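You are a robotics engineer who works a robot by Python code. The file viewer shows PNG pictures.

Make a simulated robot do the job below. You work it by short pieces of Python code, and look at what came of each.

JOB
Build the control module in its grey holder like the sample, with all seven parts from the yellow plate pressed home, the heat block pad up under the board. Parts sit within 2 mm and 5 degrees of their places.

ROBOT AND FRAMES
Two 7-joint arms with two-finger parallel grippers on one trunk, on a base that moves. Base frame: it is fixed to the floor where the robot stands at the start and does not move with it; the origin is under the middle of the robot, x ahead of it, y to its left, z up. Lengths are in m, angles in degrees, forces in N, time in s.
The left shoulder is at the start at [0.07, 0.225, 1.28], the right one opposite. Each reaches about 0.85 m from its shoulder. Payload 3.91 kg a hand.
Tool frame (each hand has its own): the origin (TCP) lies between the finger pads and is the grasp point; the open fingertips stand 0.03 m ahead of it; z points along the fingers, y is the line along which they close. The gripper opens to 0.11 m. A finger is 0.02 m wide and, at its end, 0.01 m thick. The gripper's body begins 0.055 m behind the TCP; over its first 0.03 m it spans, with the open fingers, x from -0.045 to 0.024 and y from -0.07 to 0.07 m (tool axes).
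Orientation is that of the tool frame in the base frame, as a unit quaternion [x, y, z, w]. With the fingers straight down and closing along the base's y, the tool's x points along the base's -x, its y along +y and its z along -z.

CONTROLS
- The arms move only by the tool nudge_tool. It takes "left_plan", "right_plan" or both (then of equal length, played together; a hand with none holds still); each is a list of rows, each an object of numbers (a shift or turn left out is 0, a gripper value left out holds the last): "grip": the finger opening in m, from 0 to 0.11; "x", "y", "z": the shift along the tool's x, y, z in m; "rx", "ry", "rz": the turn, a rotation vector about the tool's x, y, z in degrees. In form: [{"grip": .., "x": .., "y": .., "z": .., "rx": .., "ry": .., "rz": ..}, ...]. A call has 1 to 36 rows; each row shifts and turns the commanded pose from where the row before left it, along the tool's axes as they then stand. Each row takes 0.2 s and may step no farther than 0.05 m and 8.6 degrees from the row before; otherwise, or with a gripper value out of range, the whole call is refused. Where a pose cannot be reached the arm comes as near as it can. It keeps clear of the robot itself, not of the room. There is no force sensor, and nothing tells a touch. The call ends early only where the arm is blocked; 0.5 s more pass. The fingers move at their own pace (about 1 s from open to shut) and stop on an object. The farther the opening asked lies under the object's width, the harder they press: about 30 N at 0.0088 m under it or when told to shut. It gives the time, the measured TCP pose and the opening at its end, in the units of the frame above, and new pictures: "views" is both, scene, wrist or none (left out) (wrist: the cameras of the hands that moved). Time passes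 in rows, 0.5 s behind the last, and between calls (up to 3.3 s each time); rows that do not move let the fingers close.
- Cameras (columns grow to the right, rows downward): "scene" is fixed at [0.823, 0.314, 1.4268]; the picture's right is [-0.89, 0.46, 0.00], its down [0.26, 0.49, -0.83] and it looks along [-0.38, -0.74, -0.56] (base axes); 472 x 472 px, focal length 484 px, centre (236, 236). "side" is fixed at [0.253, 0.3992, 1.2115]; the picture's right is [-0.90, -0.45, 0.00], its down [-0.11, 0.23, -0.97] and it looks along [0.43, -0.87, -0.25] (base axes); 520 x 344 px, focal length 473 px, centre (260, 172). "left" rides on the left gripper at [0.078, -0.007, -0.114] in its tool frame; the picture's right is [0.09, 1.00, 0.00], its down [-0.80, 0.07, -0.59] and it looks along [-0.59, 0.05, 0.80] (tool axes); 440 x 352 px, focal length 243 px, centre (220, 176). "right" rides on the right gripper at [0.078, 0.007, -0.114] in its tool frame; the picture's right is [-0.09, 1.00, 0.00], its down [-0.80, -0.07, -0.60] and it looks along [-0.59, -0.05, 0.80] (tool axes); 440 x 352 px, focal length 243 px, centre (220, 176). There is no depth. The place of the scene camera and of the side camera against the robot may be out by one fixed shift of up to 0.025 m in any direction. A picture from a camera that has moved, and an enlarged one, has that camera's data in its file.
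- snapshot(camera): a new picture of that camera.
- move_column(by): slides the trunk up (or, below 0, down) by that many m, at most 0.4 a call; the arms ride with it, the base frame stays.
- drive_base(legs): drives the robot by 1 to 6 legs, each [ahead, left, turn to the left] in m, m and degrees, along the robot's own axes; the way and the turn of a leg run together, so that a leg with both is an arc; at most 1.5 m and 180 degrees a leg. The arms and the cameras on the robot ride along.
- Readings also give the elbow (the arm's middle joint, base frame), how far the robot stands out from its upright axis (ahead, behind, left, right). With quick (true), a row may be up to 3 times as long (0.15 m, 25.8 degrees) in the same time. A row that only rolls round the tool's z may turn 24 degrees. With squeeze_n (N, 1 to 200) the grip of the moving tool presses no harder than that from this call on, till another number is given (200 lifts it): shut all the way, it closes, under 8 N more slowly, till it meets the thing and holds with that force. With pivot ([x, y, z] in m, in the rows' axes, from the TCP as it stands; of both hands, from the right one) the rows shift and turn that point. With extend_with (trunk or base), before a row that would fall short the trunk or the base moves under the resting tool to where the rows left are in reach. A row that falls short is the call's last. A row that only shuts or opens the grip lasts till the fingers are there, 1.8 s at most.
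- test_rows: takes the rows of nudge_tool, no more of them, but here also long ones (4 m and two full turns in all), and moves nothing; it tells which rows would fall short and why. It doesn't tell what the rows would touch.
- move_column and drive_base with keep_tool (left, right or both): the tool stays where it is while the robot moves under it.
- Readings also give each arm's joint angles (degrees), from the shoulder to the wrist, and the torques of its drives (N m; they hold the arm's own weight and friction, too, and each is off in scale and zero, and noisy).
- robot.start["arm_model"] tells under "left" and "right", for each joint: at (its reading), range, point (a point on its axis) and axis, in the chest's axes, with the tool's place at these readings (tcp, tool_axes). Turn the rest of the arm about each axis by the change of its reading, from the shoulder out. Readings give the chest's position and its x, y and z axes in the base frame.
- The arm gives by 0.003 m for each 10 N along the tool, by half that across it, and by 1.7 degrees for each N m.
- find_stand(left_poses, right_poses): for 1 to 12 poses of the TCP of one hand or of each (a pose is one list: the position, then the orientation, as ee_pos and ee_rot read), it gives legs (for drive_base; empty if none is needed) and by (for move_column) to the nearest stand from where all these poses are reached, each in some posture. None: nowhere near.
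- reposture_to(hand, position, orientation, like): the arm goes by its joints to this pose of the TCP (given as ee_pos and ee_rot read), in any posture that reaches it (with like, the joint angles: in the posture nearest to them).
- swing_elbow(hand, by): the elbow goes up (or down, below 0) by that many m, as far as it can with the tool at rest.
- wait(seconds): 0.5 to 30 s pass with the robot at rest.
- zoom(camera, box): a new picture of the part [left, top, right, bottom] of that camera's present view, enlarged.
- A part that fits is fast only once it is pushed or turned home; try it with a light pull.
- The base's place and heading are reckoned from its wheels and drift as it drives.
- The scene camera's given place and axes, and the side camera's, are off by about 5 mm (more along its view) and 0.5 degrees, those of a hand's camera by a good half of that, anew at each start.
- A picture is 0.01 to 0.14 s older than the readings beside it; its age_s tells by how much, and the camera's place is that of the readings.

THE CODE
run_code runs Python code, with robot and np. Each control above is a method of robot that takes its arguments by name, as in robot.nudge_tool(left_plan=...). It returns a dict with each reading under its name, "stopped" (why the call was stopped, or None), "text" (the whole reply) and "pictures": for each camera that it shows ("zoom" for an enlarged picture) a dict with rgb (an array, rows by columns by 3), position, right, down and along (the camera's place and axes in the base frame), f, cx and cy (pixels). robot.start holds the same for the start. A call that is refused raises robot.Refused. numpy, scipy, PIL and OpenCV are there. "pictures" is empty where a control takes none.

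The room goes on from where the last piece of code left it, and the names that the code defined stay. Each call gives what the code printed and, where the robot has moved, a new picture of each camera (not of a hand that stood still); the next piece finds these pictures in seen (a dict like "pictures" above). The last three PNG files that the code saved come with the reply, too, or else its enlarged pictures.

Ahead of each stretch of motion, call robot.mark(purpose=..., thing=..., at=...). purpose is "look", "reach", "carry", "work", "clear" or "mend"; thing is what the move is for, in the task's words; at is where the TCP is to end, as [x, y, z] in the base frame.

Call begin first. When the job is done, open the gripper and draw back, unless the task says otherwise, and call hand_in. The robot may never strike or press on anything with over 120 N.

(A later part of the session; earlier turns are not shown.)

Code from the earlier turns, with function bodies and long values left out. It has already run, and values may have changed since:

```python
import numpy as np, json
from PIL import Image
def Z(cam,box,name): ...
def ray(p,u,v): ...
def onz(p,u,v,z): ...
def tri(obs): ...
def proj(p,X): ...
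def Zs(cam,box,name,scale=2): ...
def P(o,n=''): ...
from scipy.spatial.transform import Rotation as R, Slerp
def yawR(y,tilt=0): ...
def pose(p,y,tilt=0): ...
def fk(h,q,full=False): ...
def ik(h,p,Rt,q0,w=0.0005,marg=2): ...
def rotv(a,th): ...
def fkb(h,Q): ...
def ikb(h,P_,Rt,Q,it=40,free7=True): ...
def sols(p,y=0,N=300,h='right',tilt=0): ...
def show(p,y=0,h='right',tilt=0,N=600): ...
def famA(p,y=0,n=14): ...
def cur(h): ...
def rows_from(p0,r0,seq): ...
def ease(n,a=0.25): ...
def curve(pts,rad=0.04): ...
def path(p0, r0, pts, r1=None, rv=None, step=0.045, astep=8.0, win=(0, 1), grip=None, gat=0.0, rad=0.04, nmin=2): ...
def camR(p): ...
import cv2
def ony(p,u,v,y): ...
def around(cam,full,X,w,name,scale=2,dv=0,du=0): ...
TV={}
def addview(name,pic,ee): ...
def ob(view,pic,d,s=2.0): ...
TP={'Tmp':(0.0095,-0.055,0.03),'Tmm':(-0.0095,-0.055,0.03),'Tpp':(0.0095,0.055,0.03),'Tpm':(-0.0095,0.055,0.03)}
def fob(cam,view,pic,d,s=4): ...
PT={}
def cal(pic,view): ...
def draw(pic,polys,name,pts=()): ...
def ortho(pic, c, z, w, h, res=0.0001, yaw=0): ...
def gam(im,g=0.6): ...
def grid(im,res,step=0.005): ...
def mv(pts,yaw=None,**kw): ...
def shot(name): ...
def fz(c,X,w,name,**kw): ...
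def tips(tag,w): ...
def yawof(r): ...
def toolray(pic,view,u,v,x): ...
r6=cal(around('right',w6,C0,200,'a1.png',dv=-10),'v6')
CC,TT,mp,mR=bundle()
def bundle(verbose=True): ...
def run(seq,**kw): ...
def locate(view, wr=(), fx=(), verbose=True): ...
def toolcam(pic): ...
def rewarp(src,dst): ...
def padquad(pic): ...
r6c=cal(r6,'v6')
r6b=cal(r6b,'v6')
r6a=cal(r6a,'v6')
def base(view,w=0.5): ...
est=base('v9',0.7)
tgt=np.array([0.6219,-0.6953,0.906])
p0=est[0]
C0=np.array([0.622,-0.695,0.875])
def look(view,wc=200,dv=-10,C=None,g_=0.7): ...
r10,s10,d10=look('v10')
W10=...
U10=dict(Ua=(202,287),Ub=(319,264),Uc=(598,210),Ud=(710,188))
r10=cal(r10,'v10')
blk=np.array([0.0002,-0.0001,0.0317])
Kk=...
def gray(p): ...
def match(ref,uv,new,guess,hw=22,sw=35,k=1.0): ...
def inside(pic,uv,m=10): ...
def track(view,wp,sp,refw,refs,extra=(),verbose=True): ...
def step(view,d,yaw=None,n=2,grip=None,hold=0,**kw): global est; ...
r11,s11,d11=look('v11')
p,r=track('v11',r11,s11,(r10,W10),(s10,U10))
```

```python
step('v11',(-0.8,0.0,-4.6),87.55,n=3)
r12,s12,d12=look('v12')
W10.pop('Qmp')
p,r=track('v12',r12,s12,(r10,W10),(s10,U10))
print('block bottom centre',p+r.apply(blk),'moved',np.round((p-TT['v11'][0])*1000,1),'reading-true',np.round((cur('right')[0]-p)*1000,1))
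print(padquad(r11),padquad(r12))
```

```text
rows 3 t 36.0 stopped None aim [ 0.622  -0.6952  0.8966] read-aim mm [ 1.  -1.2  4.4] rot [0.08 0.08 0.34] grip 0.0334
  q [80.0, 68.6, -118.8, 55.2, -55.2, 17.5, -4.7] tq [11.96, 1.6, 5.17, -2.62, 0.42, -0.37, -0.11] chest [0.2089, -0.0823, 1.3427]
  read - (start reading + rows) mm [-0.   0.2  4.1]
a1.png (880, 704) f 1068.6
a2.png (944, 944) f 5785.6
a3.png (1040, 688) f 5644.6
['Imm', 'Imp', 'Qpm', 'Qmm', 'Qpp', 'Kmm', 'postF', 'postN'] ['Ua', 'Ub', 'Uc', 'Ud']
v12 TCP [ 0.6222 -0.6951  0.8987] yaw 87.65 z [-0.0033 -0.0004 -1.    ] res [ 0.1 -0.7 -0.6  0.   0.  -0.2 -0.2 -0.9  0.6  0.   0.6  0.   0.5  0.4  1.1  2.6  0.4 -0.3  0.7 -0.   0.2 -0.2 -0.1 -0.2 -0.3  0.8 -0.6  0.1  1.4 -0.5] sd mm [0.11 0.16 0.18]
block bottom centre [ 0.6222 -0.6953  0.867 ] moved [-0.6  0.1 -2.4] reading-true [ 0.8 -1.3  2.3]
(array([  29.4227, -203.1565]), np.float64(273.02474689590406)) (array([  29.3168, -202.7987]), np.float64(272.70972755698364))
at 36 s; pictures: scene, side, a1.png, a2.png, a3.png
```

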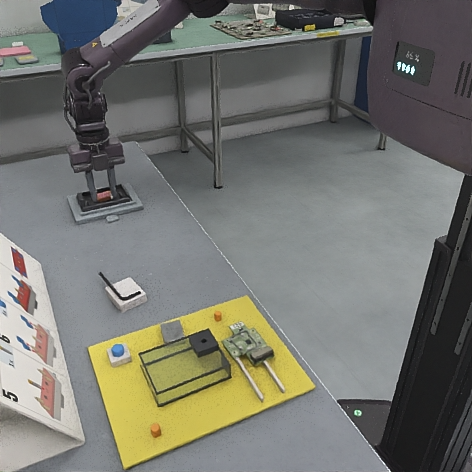

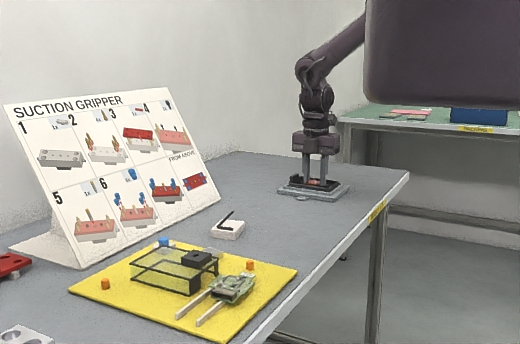

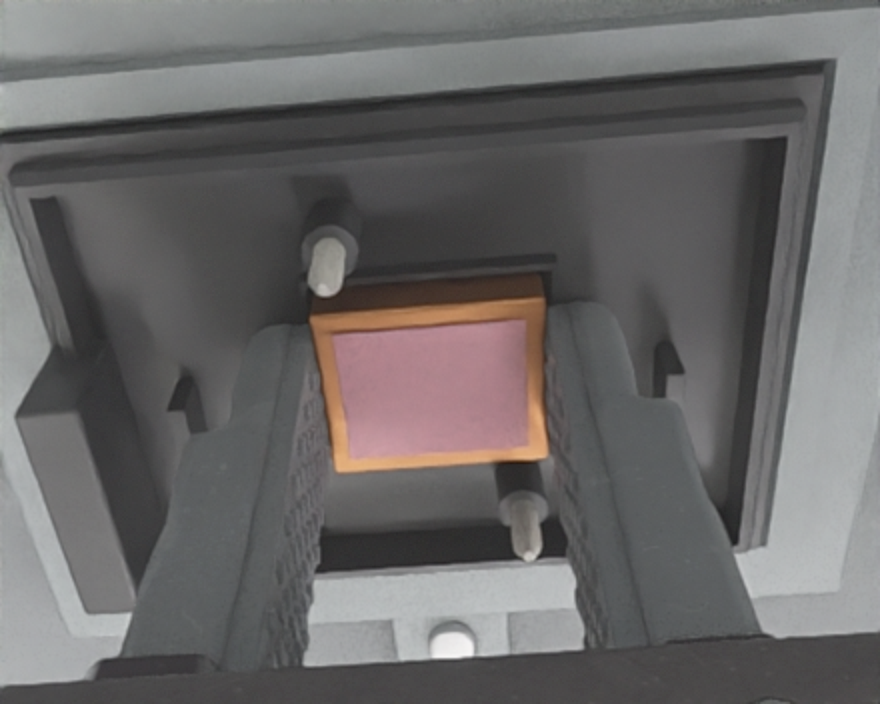

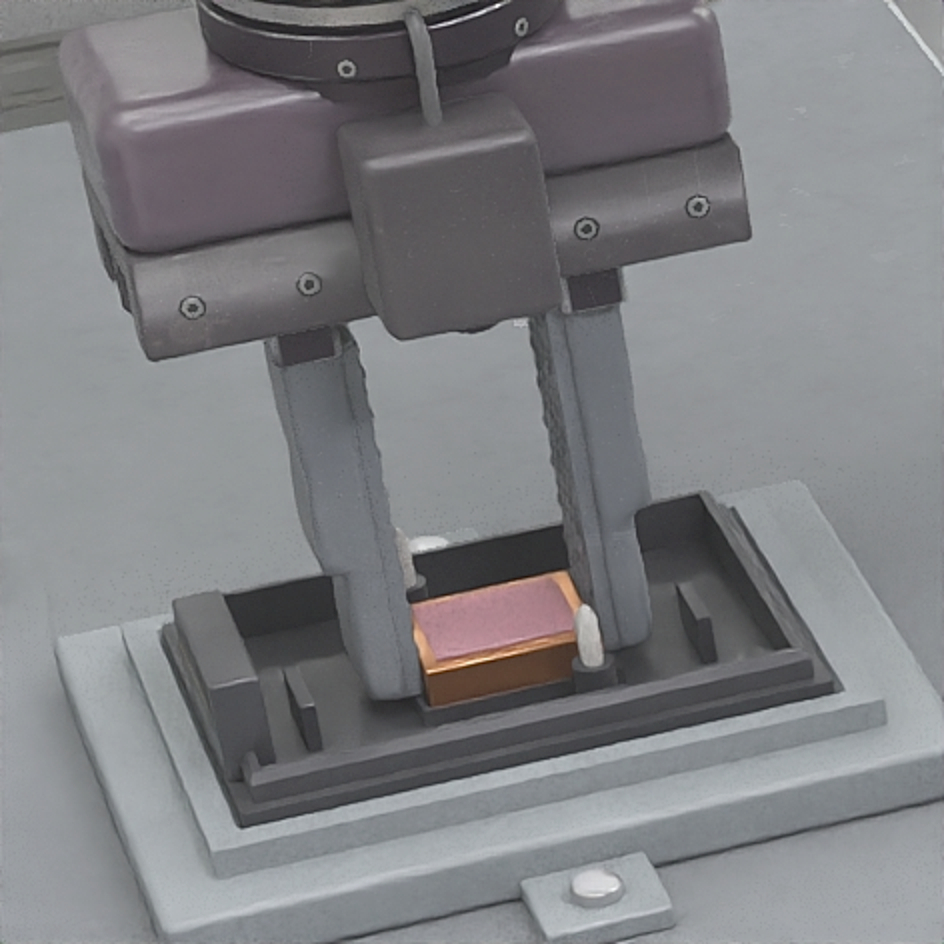

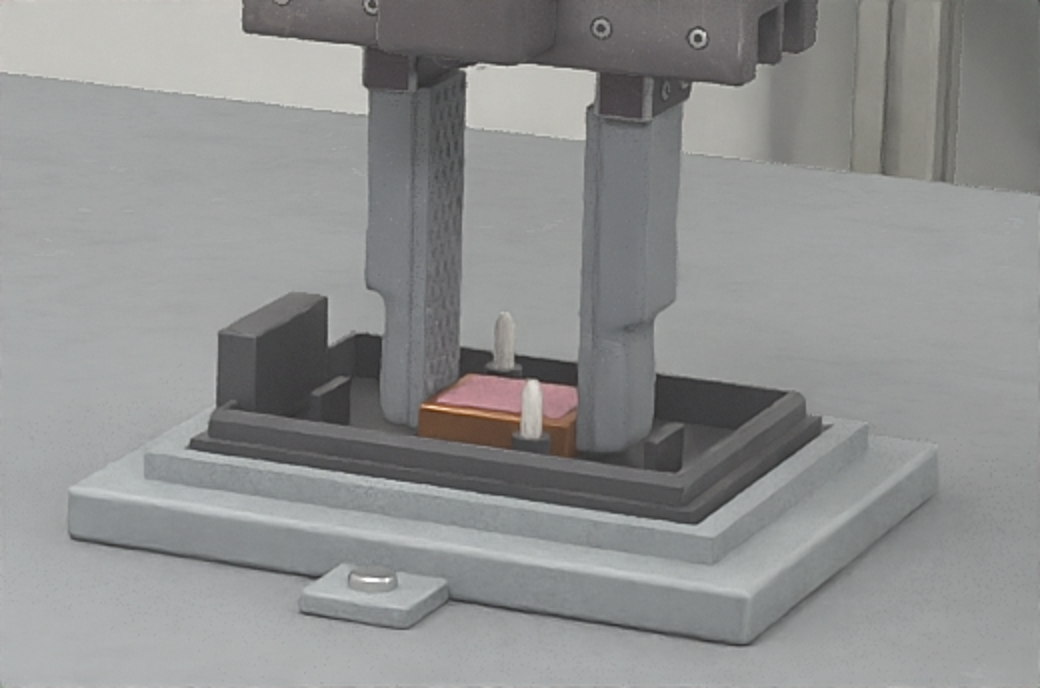

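```python
r12z=cal(Zs('right',[180,105,265,173],'a1.png'),'v12');Image.fromarray(gam(r12z['rgb'],0.55)).save('a1.png')
s12z=fz('scene',C0,45,'a2.png');Image.fromarray(gam(s12z['rgb'],0.55)).save('a2.png')
def shift(a,b,uvs,hw=22):
    return [np.round(np.array(match(a,uv,b,uv,hw,12)[0] or (np.nan,np.nan))-uv,1) for uv in uvs]
print(shift(d11,d12,[(230,335),(325,297),(795,397),(684,490),(372,580),(745,600)]),shift(s11,s12,[(180,603),(215,686),(706,494),(812,660),(597,885),(215,853)]))
```

```text
a1.png (880, 704) f 2514.4
a2.png (944, 944) f 10157.0
[array([-1.1, -0.4]), array([-1.7, -0.1]), array([-1.6, -0.3]), array([-0.3, -0.7]), array([-0., -0.]), array([ 0.1, -0. ])] [array([-2.1,  0.4]), array([-2.1,  0.8]), array([-3., -0.]), array([-0.7, -0.5]), array([-0.2,  0.1]), array([ 0.1, -0.1])]
at 36 s; pictures: a1.png, a2.png
```

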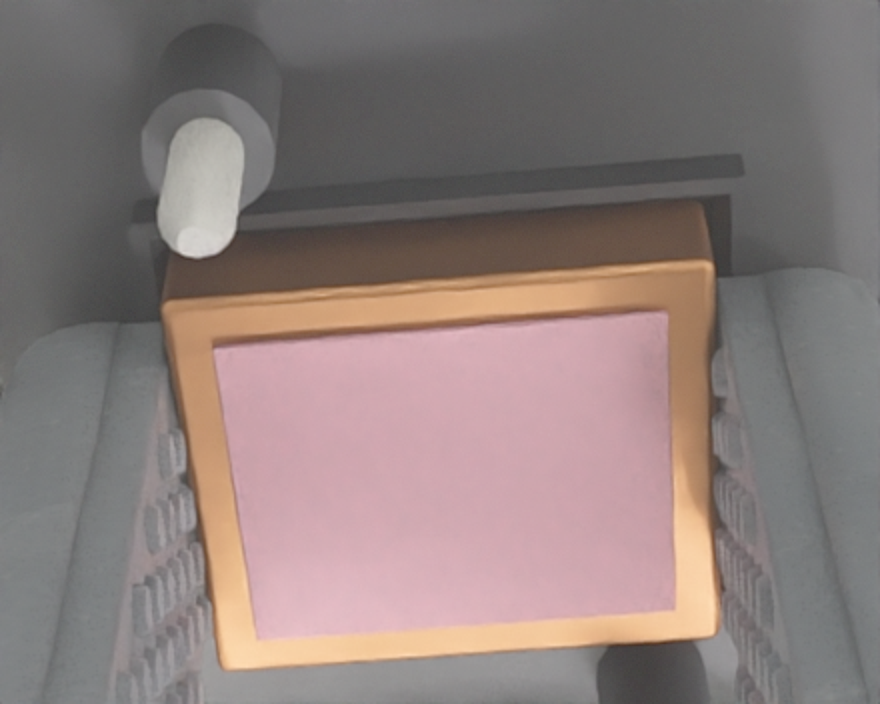

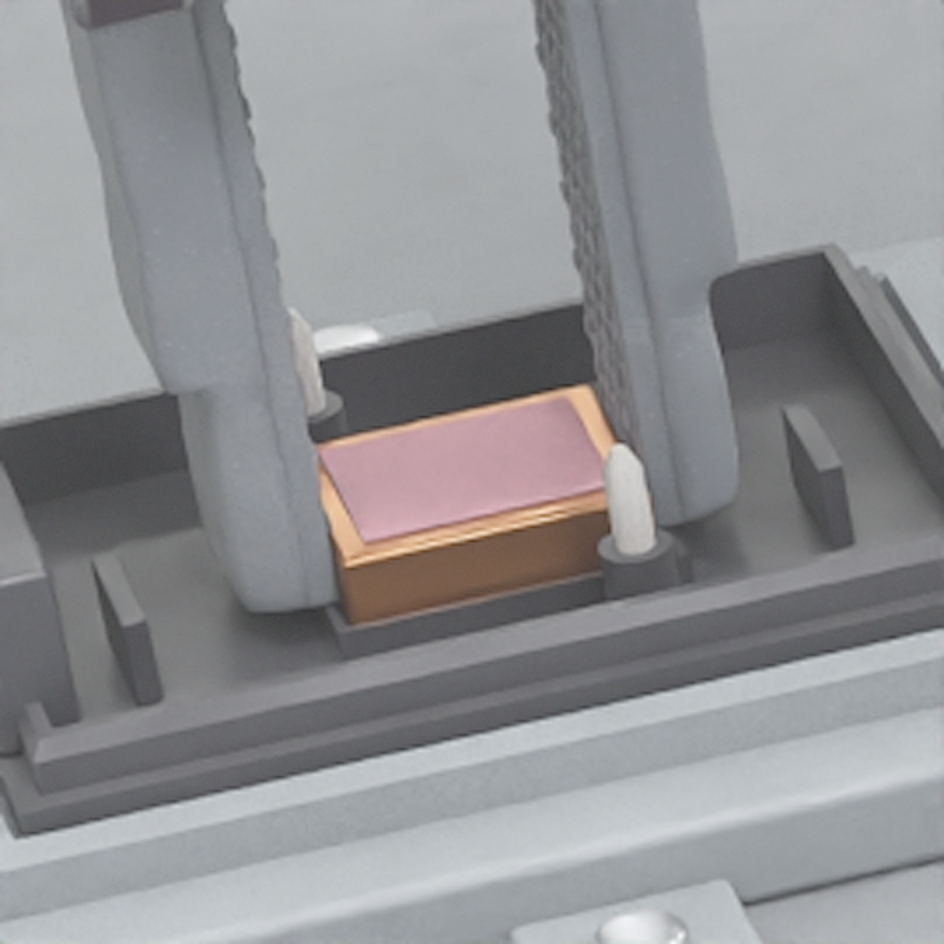

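```python
robot.mark(purpose='work',thing='the heat block (press home)',at=[0.622,-0.695,0.904])
est=[TT['v12'][0].copy(),TT['v12'][1]];p0=est[0].copy();r0=est[1]
up=lambda z:p0+[0,0,z*1e-3]
run([(p0,r0,0.040),(up(6),r0,None),(up(13),r0,None),(up(15),r0,0.0),(up(15),r0,0.0)])
r13,s13,d13=look('v13')
p,r=track('v13',r13,s13,(r10,W10),(s10,U10))
print('moved',np.round((p-TT['v12'][0])*1000,1),'reading-true',np.round((cur('right')[0]-p)*1000,1))
```

```text
rows 5 t 37.3 stopped None aim [ 0.6222 -0.6951  0.9137] read-aim mm [ 1.2 -1.5 -0.6] rot [ 0.19 -0.03  0.24] grip 0.0
  q [82.5, 70.5, -118.2, 57.5, -57.8, 15.9, -5.5] tq [12.28, 0.84, 5.95, -3.02, -0.13, 0.0, -0.17] chest [0.2098, -0.0824, 1.3427]
  read - (start reading + rows) mm [ 0.4 -0.2 -2.9]
a1.png (880, 704) f 1068.6
a2.png (944, 944) f 5785.6
a3.png (1040, 688) f 5644.6
['Imm', 'Imp', 'Qpm', 'Qmm', 'Qpp', 'Kmm', 'postF'] ['Ua', 'Ub', 'Uc', 'Ud']
v13 TCP [ 0.6223 -0.6948  0.9128] yaw 87.66 z [-0.003  0.001 -1.   ] res [-0.1 -0.6 -0.7  0.3  0.3 -0.1 -0.1 -0.8  1.1  0.4  0.8  0.5  0.7  0.6  0.2 -0.   0.7  0.3  0.1 -0.   0.1 -0.2 -0.3  1.   0.3  0.4  1.2 -0.5] sd mm [0.12 0.16 0.2 ]
moved [ 0.   0.3 14. ] reading-true [ 1.1 -1.8  0.3]
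at 37 s; pictures: scene, right, side, a1.png, a2.png, a3.png
```

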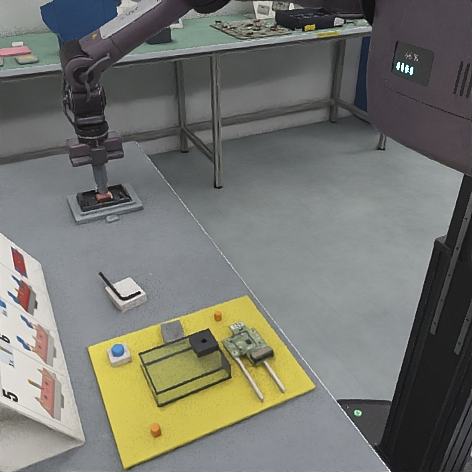

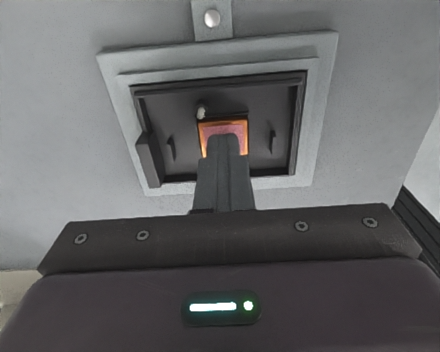

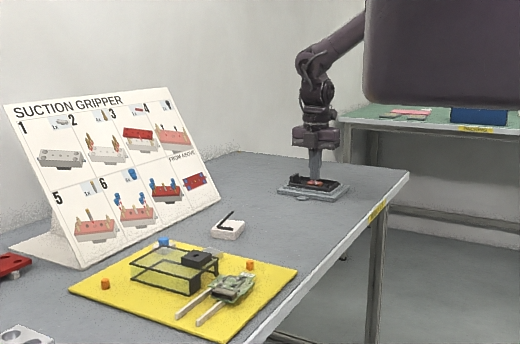

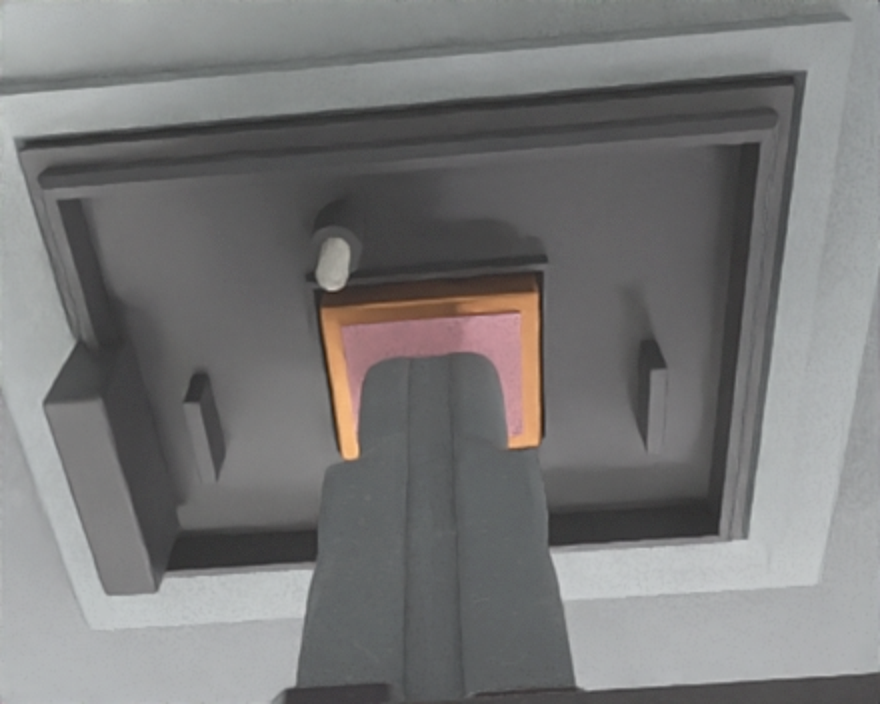

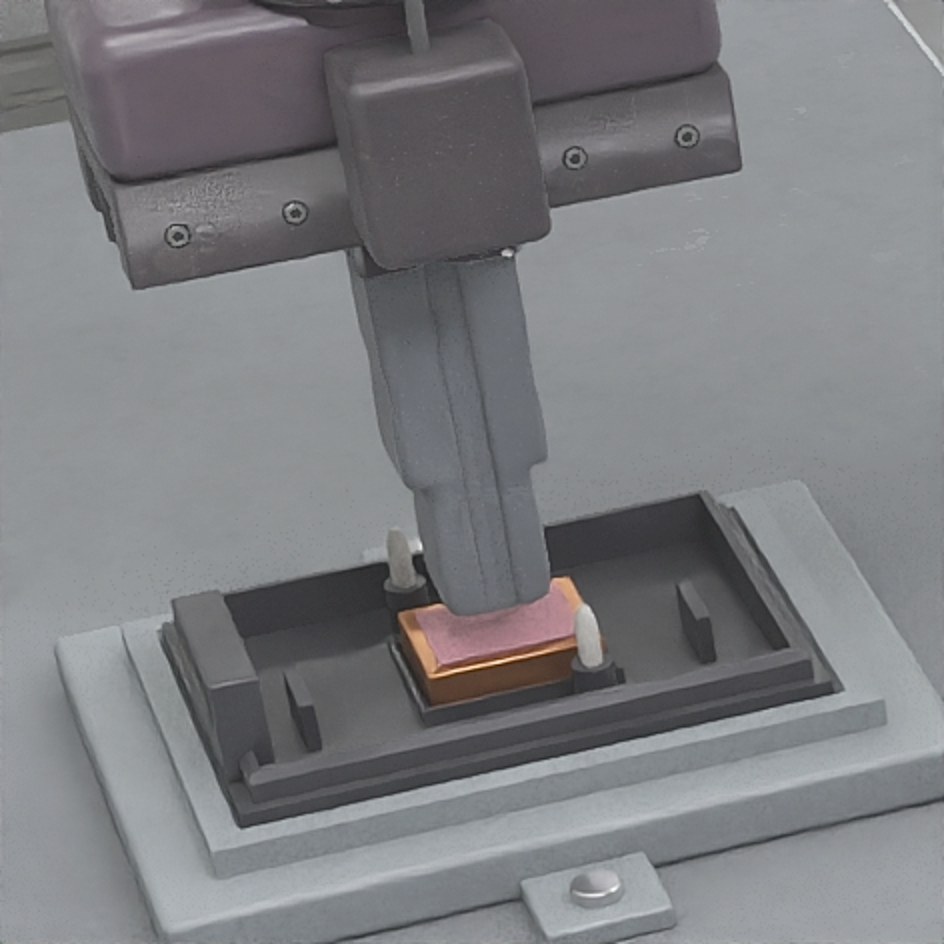

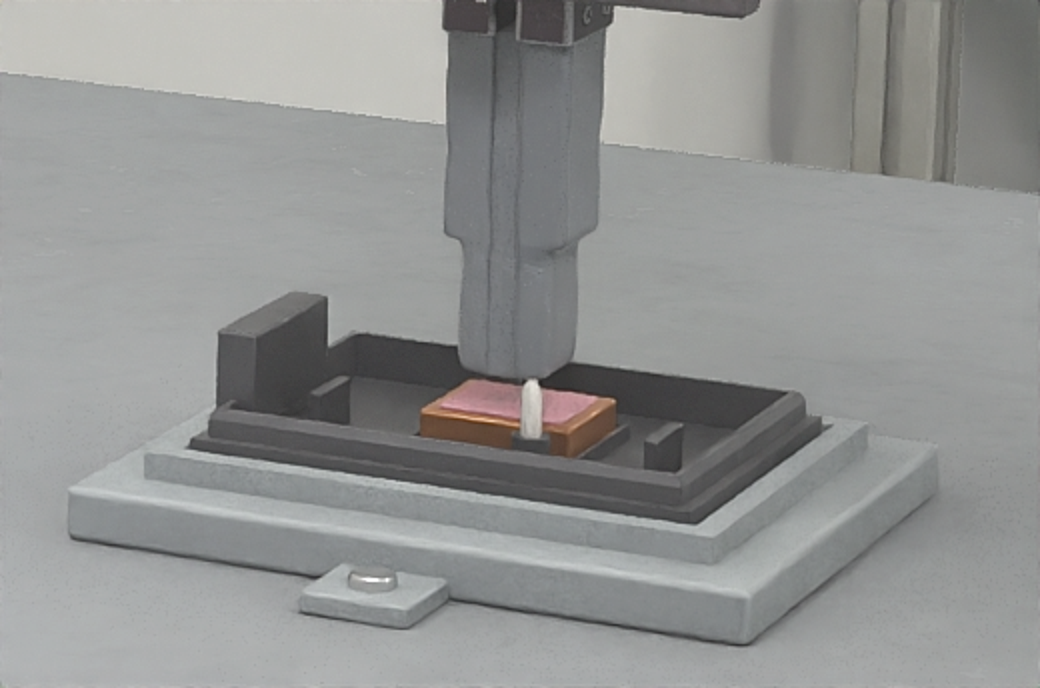

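```python
def padz(s,d):
    return P([(s[0],*s[1]),(d[0],*d[1])])
def vert(zs,grips=None,**kw):
    p0=est[0].copy();r0=est[1]
    return run([(p0+[0,0,z*1e-3],r0,None if grips is None else grips[i]) for i,z in enumerate(zs)],**kw)
est=[TT['v13'][0].copy(),TT['v13'][1]]
vert([-4,-7.5,-10.5,-13,-15.5,-17.5,-17.5])
r14,s14,d14=look('v14')
p,r=track('v14',r14,s14,(r13,{k:tuple(proj(cal(r13,'v13'),PT[k])) for k in ('Imm','Imp','Ipm','Qpm','Qmm','Qpp','Kmm','postF')}),(s10,U10))
print('moved',np.round((p-TT['v13'][0])*1000,1),'reading-true',np.round((cur('right')[0]-p)*1000,1))
print('block shift px',shift(d13,d14,[(425,412),(612,402),(566,424)],12),shift(s13,s14,[(428,673),(403,613)],12))
```

```text
rows 7 t 38.8 stopped None aim [ 0.6223 -0.6948  0.8953] read-aim mm [ 0.5 -1.7 10.1] rot [-0.14 -0.25  0.07] grip 0.0
  q [80.2, 68.6, -118.1, 54.9, -56.1, 17.3, -5.2] tq [5.59, -1.57, 2.66, 0.05, 0.53, 0.34, -0.03] chest [0.2076, -0.0788, 1.3422]
  read - (start reading + rows) mm [-0.6  0.1  9.8]
a1.png (880, 704) f 1068.6
a2.png (944, 944) f 5785.6
a3.png (1040, 688) f 5644.6
['Imm', 'Imp', 'Qpm', 'Qmm', 'Qpp', 'Kmm', 'postF'] ['Ua', 'Ub', 'Uc', 'Ud']
v14 TCP [ 0.6223 -0.6947  0.9049] yaw 87.60 z [ 0.0004 -0.003  -1.    ] res [ 0.3 -0.1  0.3  0.1  0.1  0.1  0.1  0.2 -0.1  0.   0.7 -0.1  0.3  0.1  0.3 -0.2  0.6 -0.1  0.   0.  -0.  -0.2  0.4  0.7  0.1  0.   1.3 -0.4] sd mm [0.11 0.15 0.19]
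moved [ 0.1  0.1 -7.8] reading-true [ 0.5 -1.8  0.5]
block shift px [array([-0.3,  1.3]), array([0.4, 1.3]), array([-0.2,  1.1])] [array([0.1, 1.1]), array([0.1, 1.4])]
at 39 s; pictures: scene, right, side, a1.png, a2.png, a3.png
```

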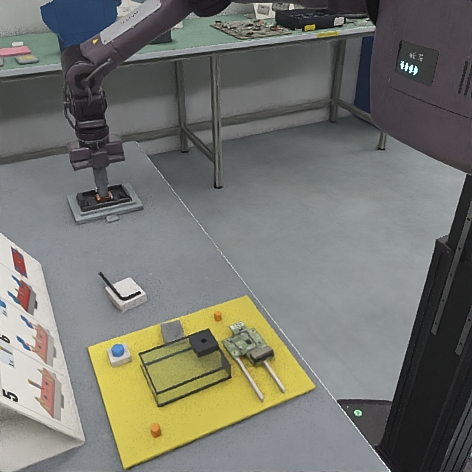

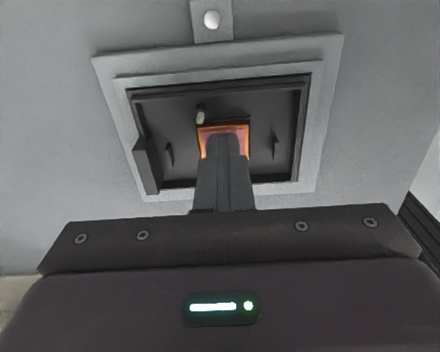

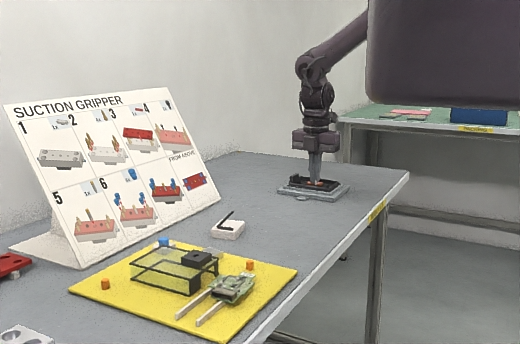

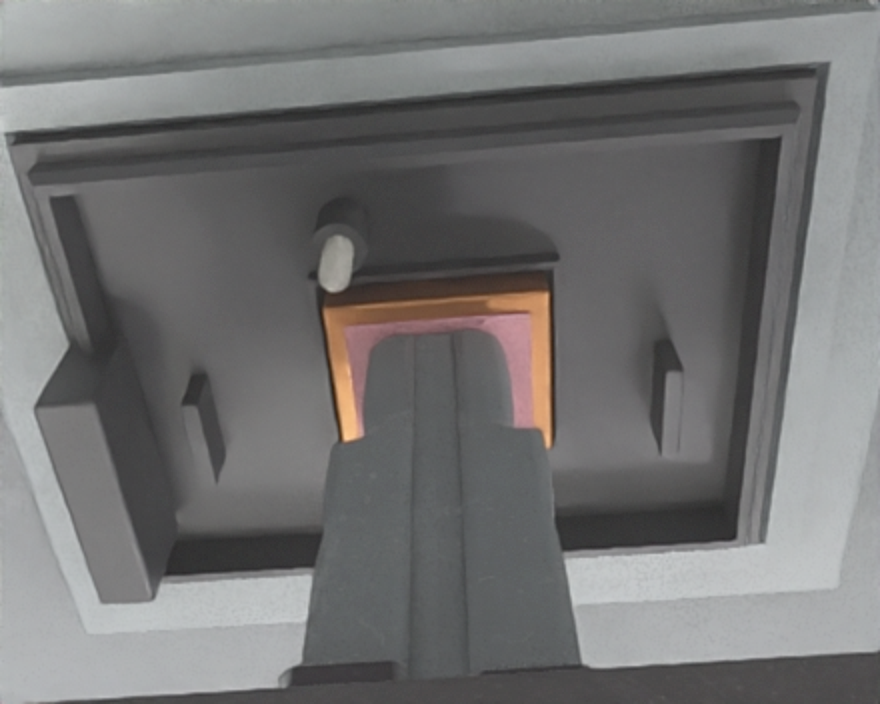

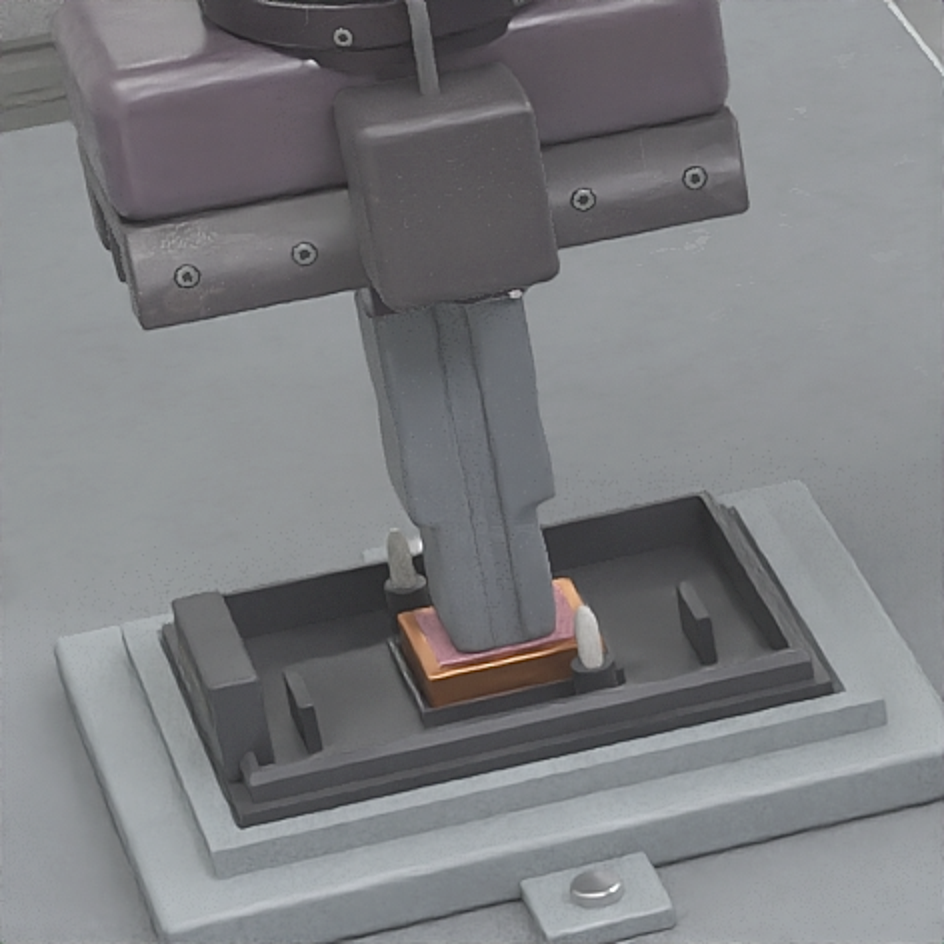

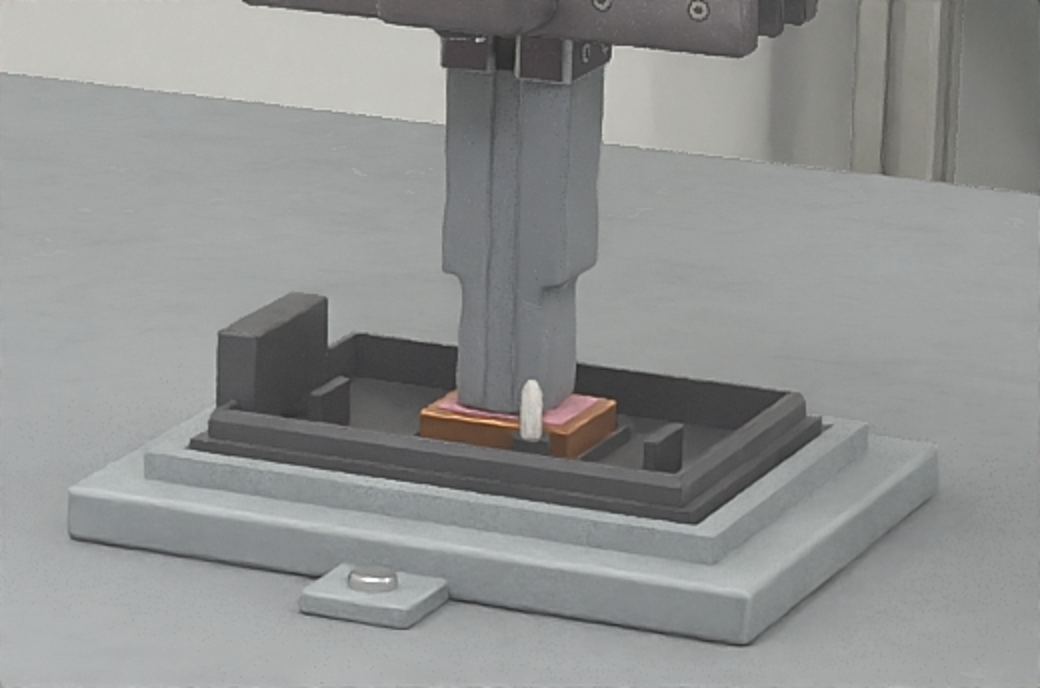

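```python
r14a=cal(Zs('right',[150,95,290,207],'a1.png'),'v14');Image.fromarray(gam(r14a['rgb'],0.55)).save('a1.png')
s14z=fz('scene',C0,56,'a2.png');Image.fromarray(gam(s14z['rgb'],0.55)).save('a2.png')
d14z=fz('side',C0,50,'a3.png');Image.fromarray(gam(d14z['rgb'],0.55)).save('a3.png')
print('tray shift',shift(d13,d14,[(230,335),(325,297),(795,397),(684,490),(531,385),(745,600)]))
```

```text
a1.png (880, 704) f 1526.6
a2.png (944, 944) f 8161.8
a3.png (1040, 688) f 9822.6
tray shift [array([-0.4,  0.7]), array([-0. ,  0.6]), array([-0. ,  0.6]), array([-0.1,  0.7]), array([-0.1, -0.2]), array([ 0.3, -0.3])]
at 39 s; pictures: a1.png, a2.png, a3.png
```

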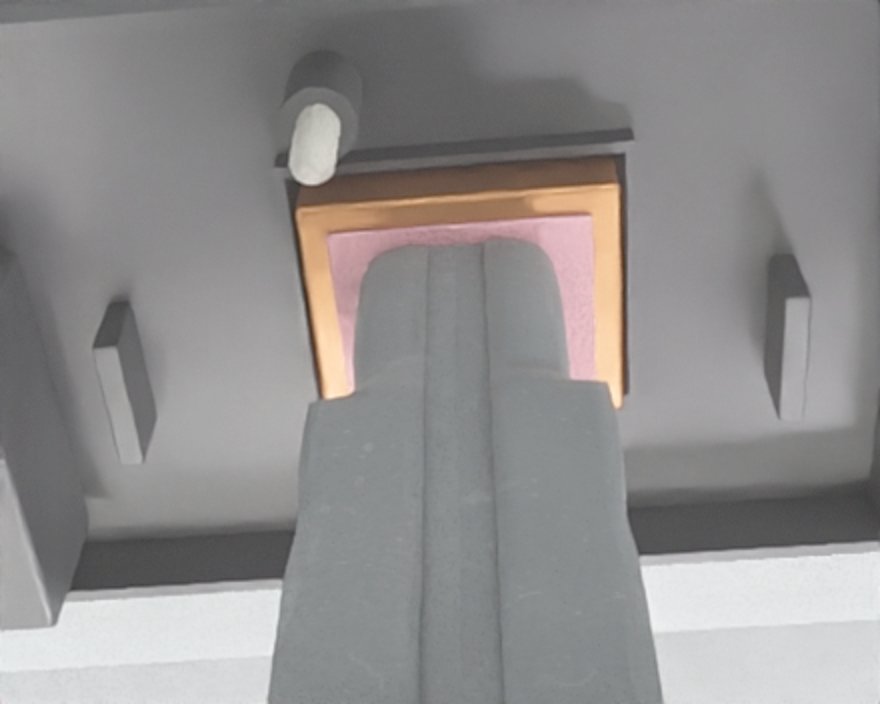

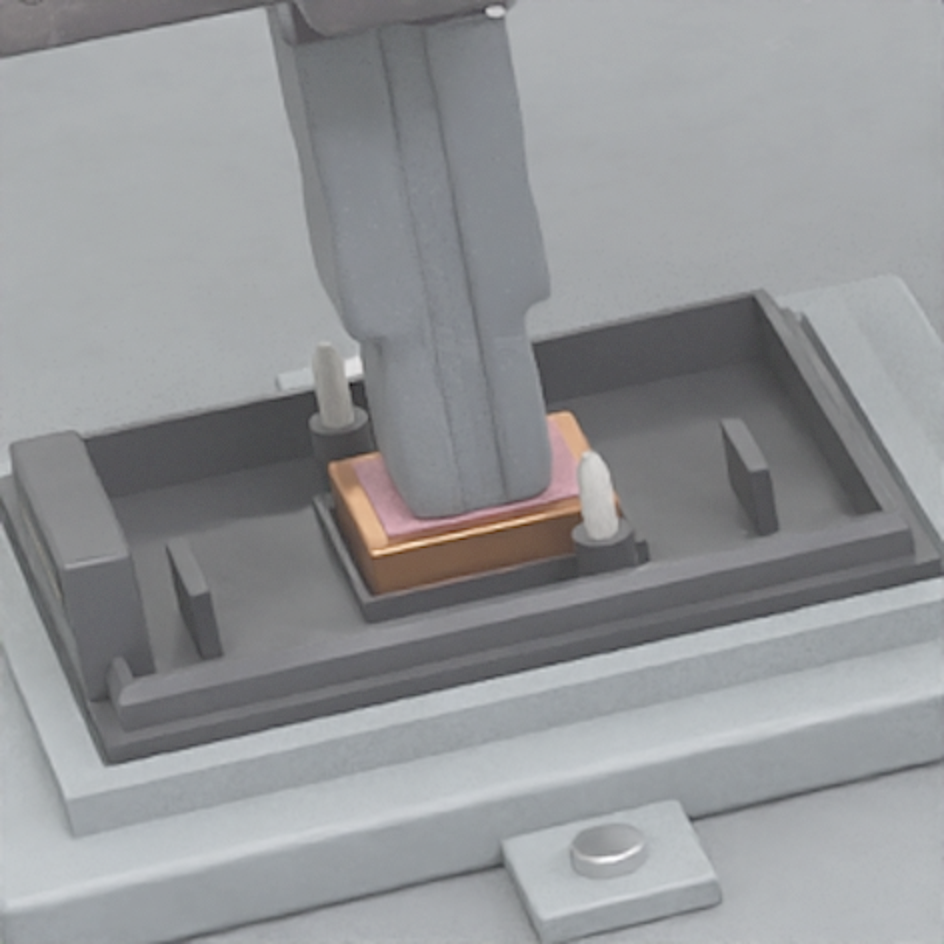

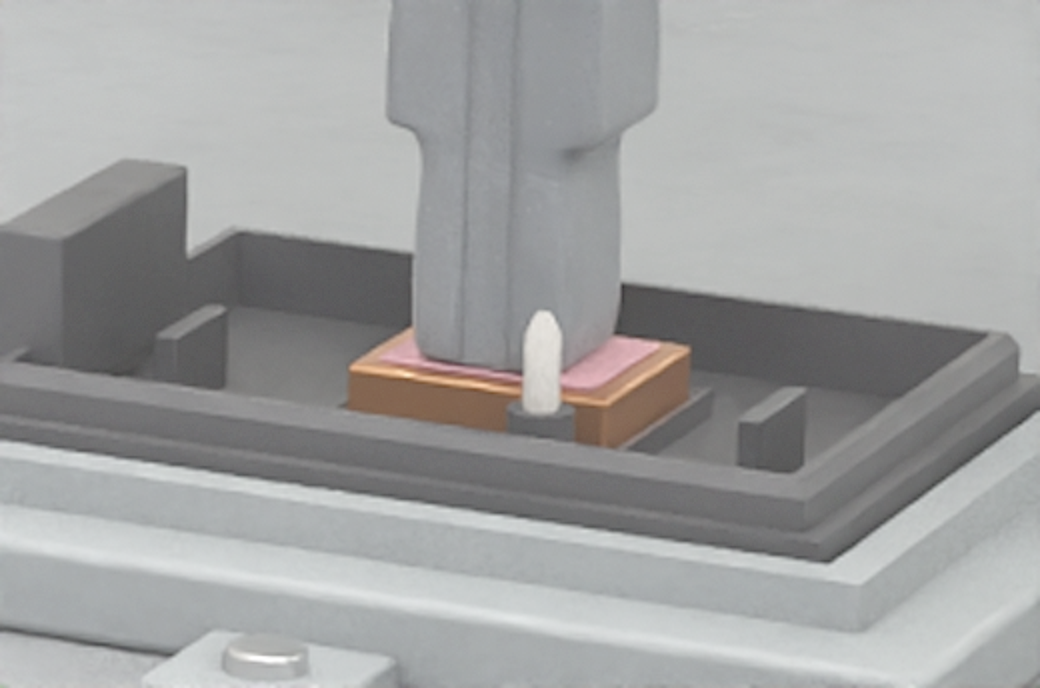

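```python
a,b,c=cal(r14a,'v14'),s14z,d14z
P([(a,329,235),(b,353,464)],'pad +x-y')
P([(a,592,214),(c,658,342)],'pad -x-y')
P([(a,297,210),(b,329,466)],'blk +x-y')
P([(a,620,184),(b,571,412),(c,690,347)],'blk -x-y')
P([(a,623,408),(c,607,404)],'blk -x+y')
P([(a,810,296),(b,740,420),(c,806,391)],'rib-x top outer -y')
P([(a,803,418),(b,769,469),(c,755,425)],'rib-x top outer +y')
P([(a,94,349),(b,167,544),(c,212,307)],'rib+x top outer -y')
P([(a,122,464),(b,192,596),(c,158,334)],'rib+x top outer +y')
P([(a,157,412),(b,221,652)],'rib+x foot inner +y')
P([(a,793,253),(c,803,465)],'rib-x foot outer -y')
P([(a,634,140),(c,710,391)],'pocket rim -x-y')
P([(a,274,167),(b,314,500)],'pocket rim +x-y')
P([(a,319,118),(b,338,424)],'seatF')
P([(a,311,170),(b,324,343)],'postF')
P([(b,602,532),(c,541,409)],'seatN')
P([(b,592,453),(c,543,311)],'postN')
```

```text
pad +x-y [ 0.6353 -0.7068  0.874 ] [0.2 0.2]
pad -x-y [ 0.6078 -0.7058  0.8743] [0.1 0.1]
blk +x-y [ 0.6381 -0.7096  0.8731] [0.1 0.1]
blk -x-y [ 0.6047 -0.7083  0.8733] [0.1 0.2 0.1]
blk -x+y [ 0.6058 -0.681   0.8732] [0. 0.]
rib-x top outer -y [ 0.5852 -0.6933  0.8742] [0.1 0.1 0.2]
rib-x top outer +y [ 0.586  -0.6776  0.8741] [0.2 0.1 0.2]
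rib+x top outer -y [ 0.6629 -0.6968  0.8742] [0.1 0.3 0.3]
rib+x top outer +y [ 0.6637 -0.6814  0.8744] [0.1 0.2 0.2]
rib+x foot inner +y [ 0.6612 -0.6819  0.8645] [0.3 0.3]
rib-x foot outer -y [ 0.5853 -0.6937  0.8649] [0.1 0.1]
pocket rim -x-y [ 0.6025 -0.7104  0.8676] [0.1 0.1]
pocket rim +x-y [ 0.6406 -0.7121  0.8672] [0.1 0.1]
seatF [ 0.6341 -0.7194  0.8738] [0.2 0.2]
postF [ 0.6339 -0.7194  0.8864] [0.1 0.1]
seatN [ 0.6109 -0.6715  0.8744] [0.1 0.1]
postN [ 0.6106 -0.6705  0.8869] [0. 0.]
at 39 s; pictures: none, as the robot has not moved
```

```python
vert([-3,-6,-6])
d15=fz('side',C0+[0,0,0.012],87,'a3.png')
print('block shift px',shift(d14,d15,[(425,412),(612,402),(566,424),(230,335),(795,397)],12))
```

```text
rows 3 t 39.5 stopped None aim [ 0.6223 -0.6948  0.8893] read-aim mm [ 0.5 -1.7 16. ] rot [-0.22 -0.33  0.07] grip 0.0
  q [79.6, 68.0, -118.1, 53.8, -55.8, 18.0, -5.4] tq [1.61, -3.01, 0.46, 1.08, 1.19, 0.23, 0.01] chest [0.2046, -0.0776, 1.3424]
  read - (start reading + rows) mm [-0.   0.   5.9]
a3.png (1040, 688) f 5644.6
block shift px [array([0.2, 0.1]), array([-0.1,  0.2]), array([-0.3,  0.2]), array([0.2, 0.1]), array([0. , 0.3])]
at 40 s; pictures: scene, side, a3.png
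```

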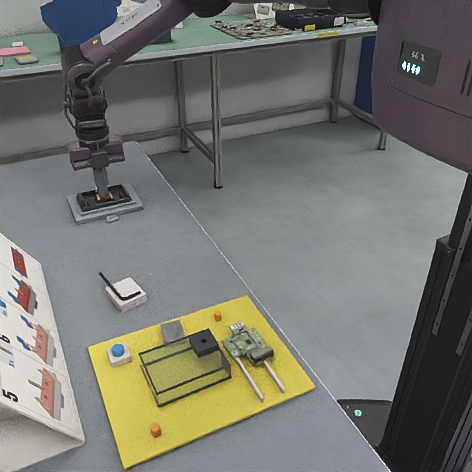

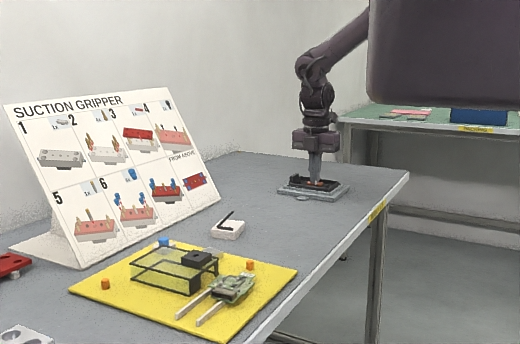

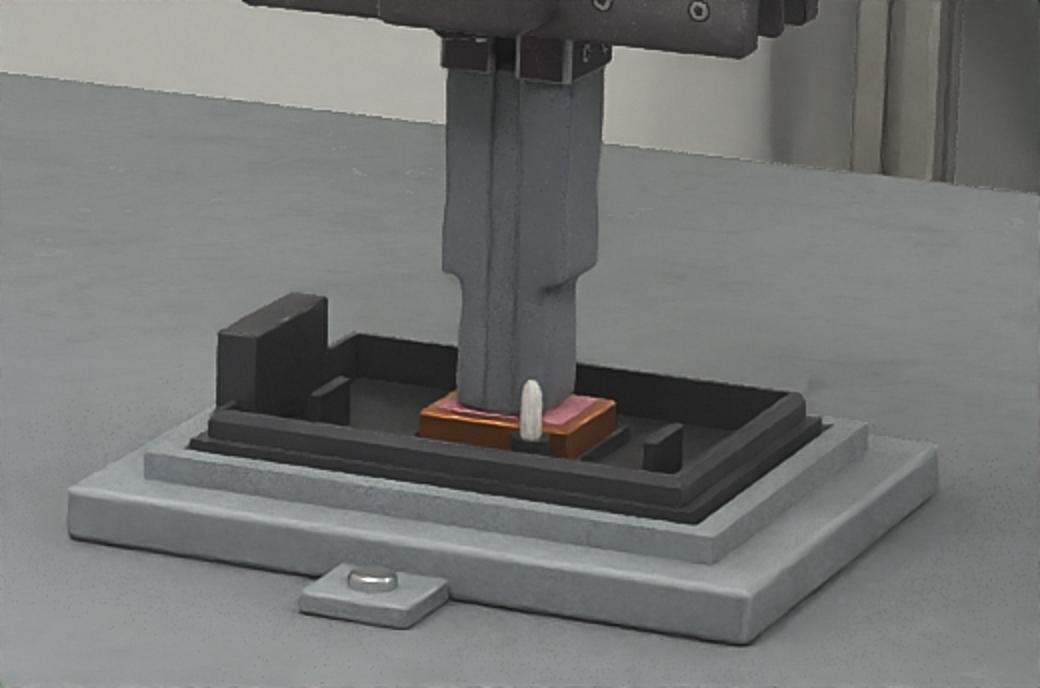

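```python
robot.mark(purpose='work',thing='the heat block (light pull)',at=[0.622,-0.695,0.901])
z0=est[0][2];A=lambda *zs:[(z-z0)*1000 for z in zs]
vert(A(0.897,0.905,0.909,0.909,0.904,0.900,0.8985,0.8985,0.8985,0.8985),[None,None,None,0.038,None,None,None,None,0.0,None])
d16=fz('side',C0+[0,0,0.012],87,'a3.png');s16=fz('scene',C0+[0,0,0.032],79,'a2.png')
vert([1.5,3.0])
r17,s17,d17=look('v17')
print('block, tray shift px',shift(d16,d17,[(470,408),(545,412),(230,335),(325,297),(795,397),(684,490),(601,29)],12))
```

```text
rows 10 t 42.6 stopped None aim [ 0.6223 -0.6948  0.8985] read-aim mm [ 0.2 -3.   1. ] rot [ 0.11 -0.17  0.07] grip 0.0329
  q [79.2, 68.8, -117.4, 55.1, -55.7, 17.2, -5.2] tq [11.4, 1.77, 4.75, -2.1, 0.31, -0.02, -0.16] chest [0.2092, -0.0826, 1.3432]
  read - (start reading + rows) mm [ -0.2  -1.3 -15. ]
a3.png (1040, 688) f 5644.6
a2.png (944, 944) f 5785.6
rows 2 t 43.2 stopped None aim [ 0.6223 -0.6948  0.9015] read-aim mm [ 0.7 -3.2 -1.8] rot [ 0.27 -0.18  0.07] grip 0.0329
  q [79.4, 69.1, -117.3, 55.5, -55.8, 17.1, -5.3] tq [13.09, 2.54, 5.83, -2.72, 0.09, -0.21, -0.19] chest [0.21, -0.0821, 1.3423]
  read - (start reading + rows) mm [ 0.5 -0.2 -2.8]
a1.png (880, 704) f 1068.6
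a2.png (944, 944) f 5785.6
a3.png (1040, 688) f 5644.6
block, tray shift px [array([ 1.8, -1. ]), array([-0.3,  0.6]), array([-0.2, -0.6]), array([ 0. , -0.3]), array([-0.5,  0.1]), array([-1.1, -0.1]), array([-2., -2.])]
at 43 s; pictures: scene, right, left, side, a1.png, a2.png, a3.png
```

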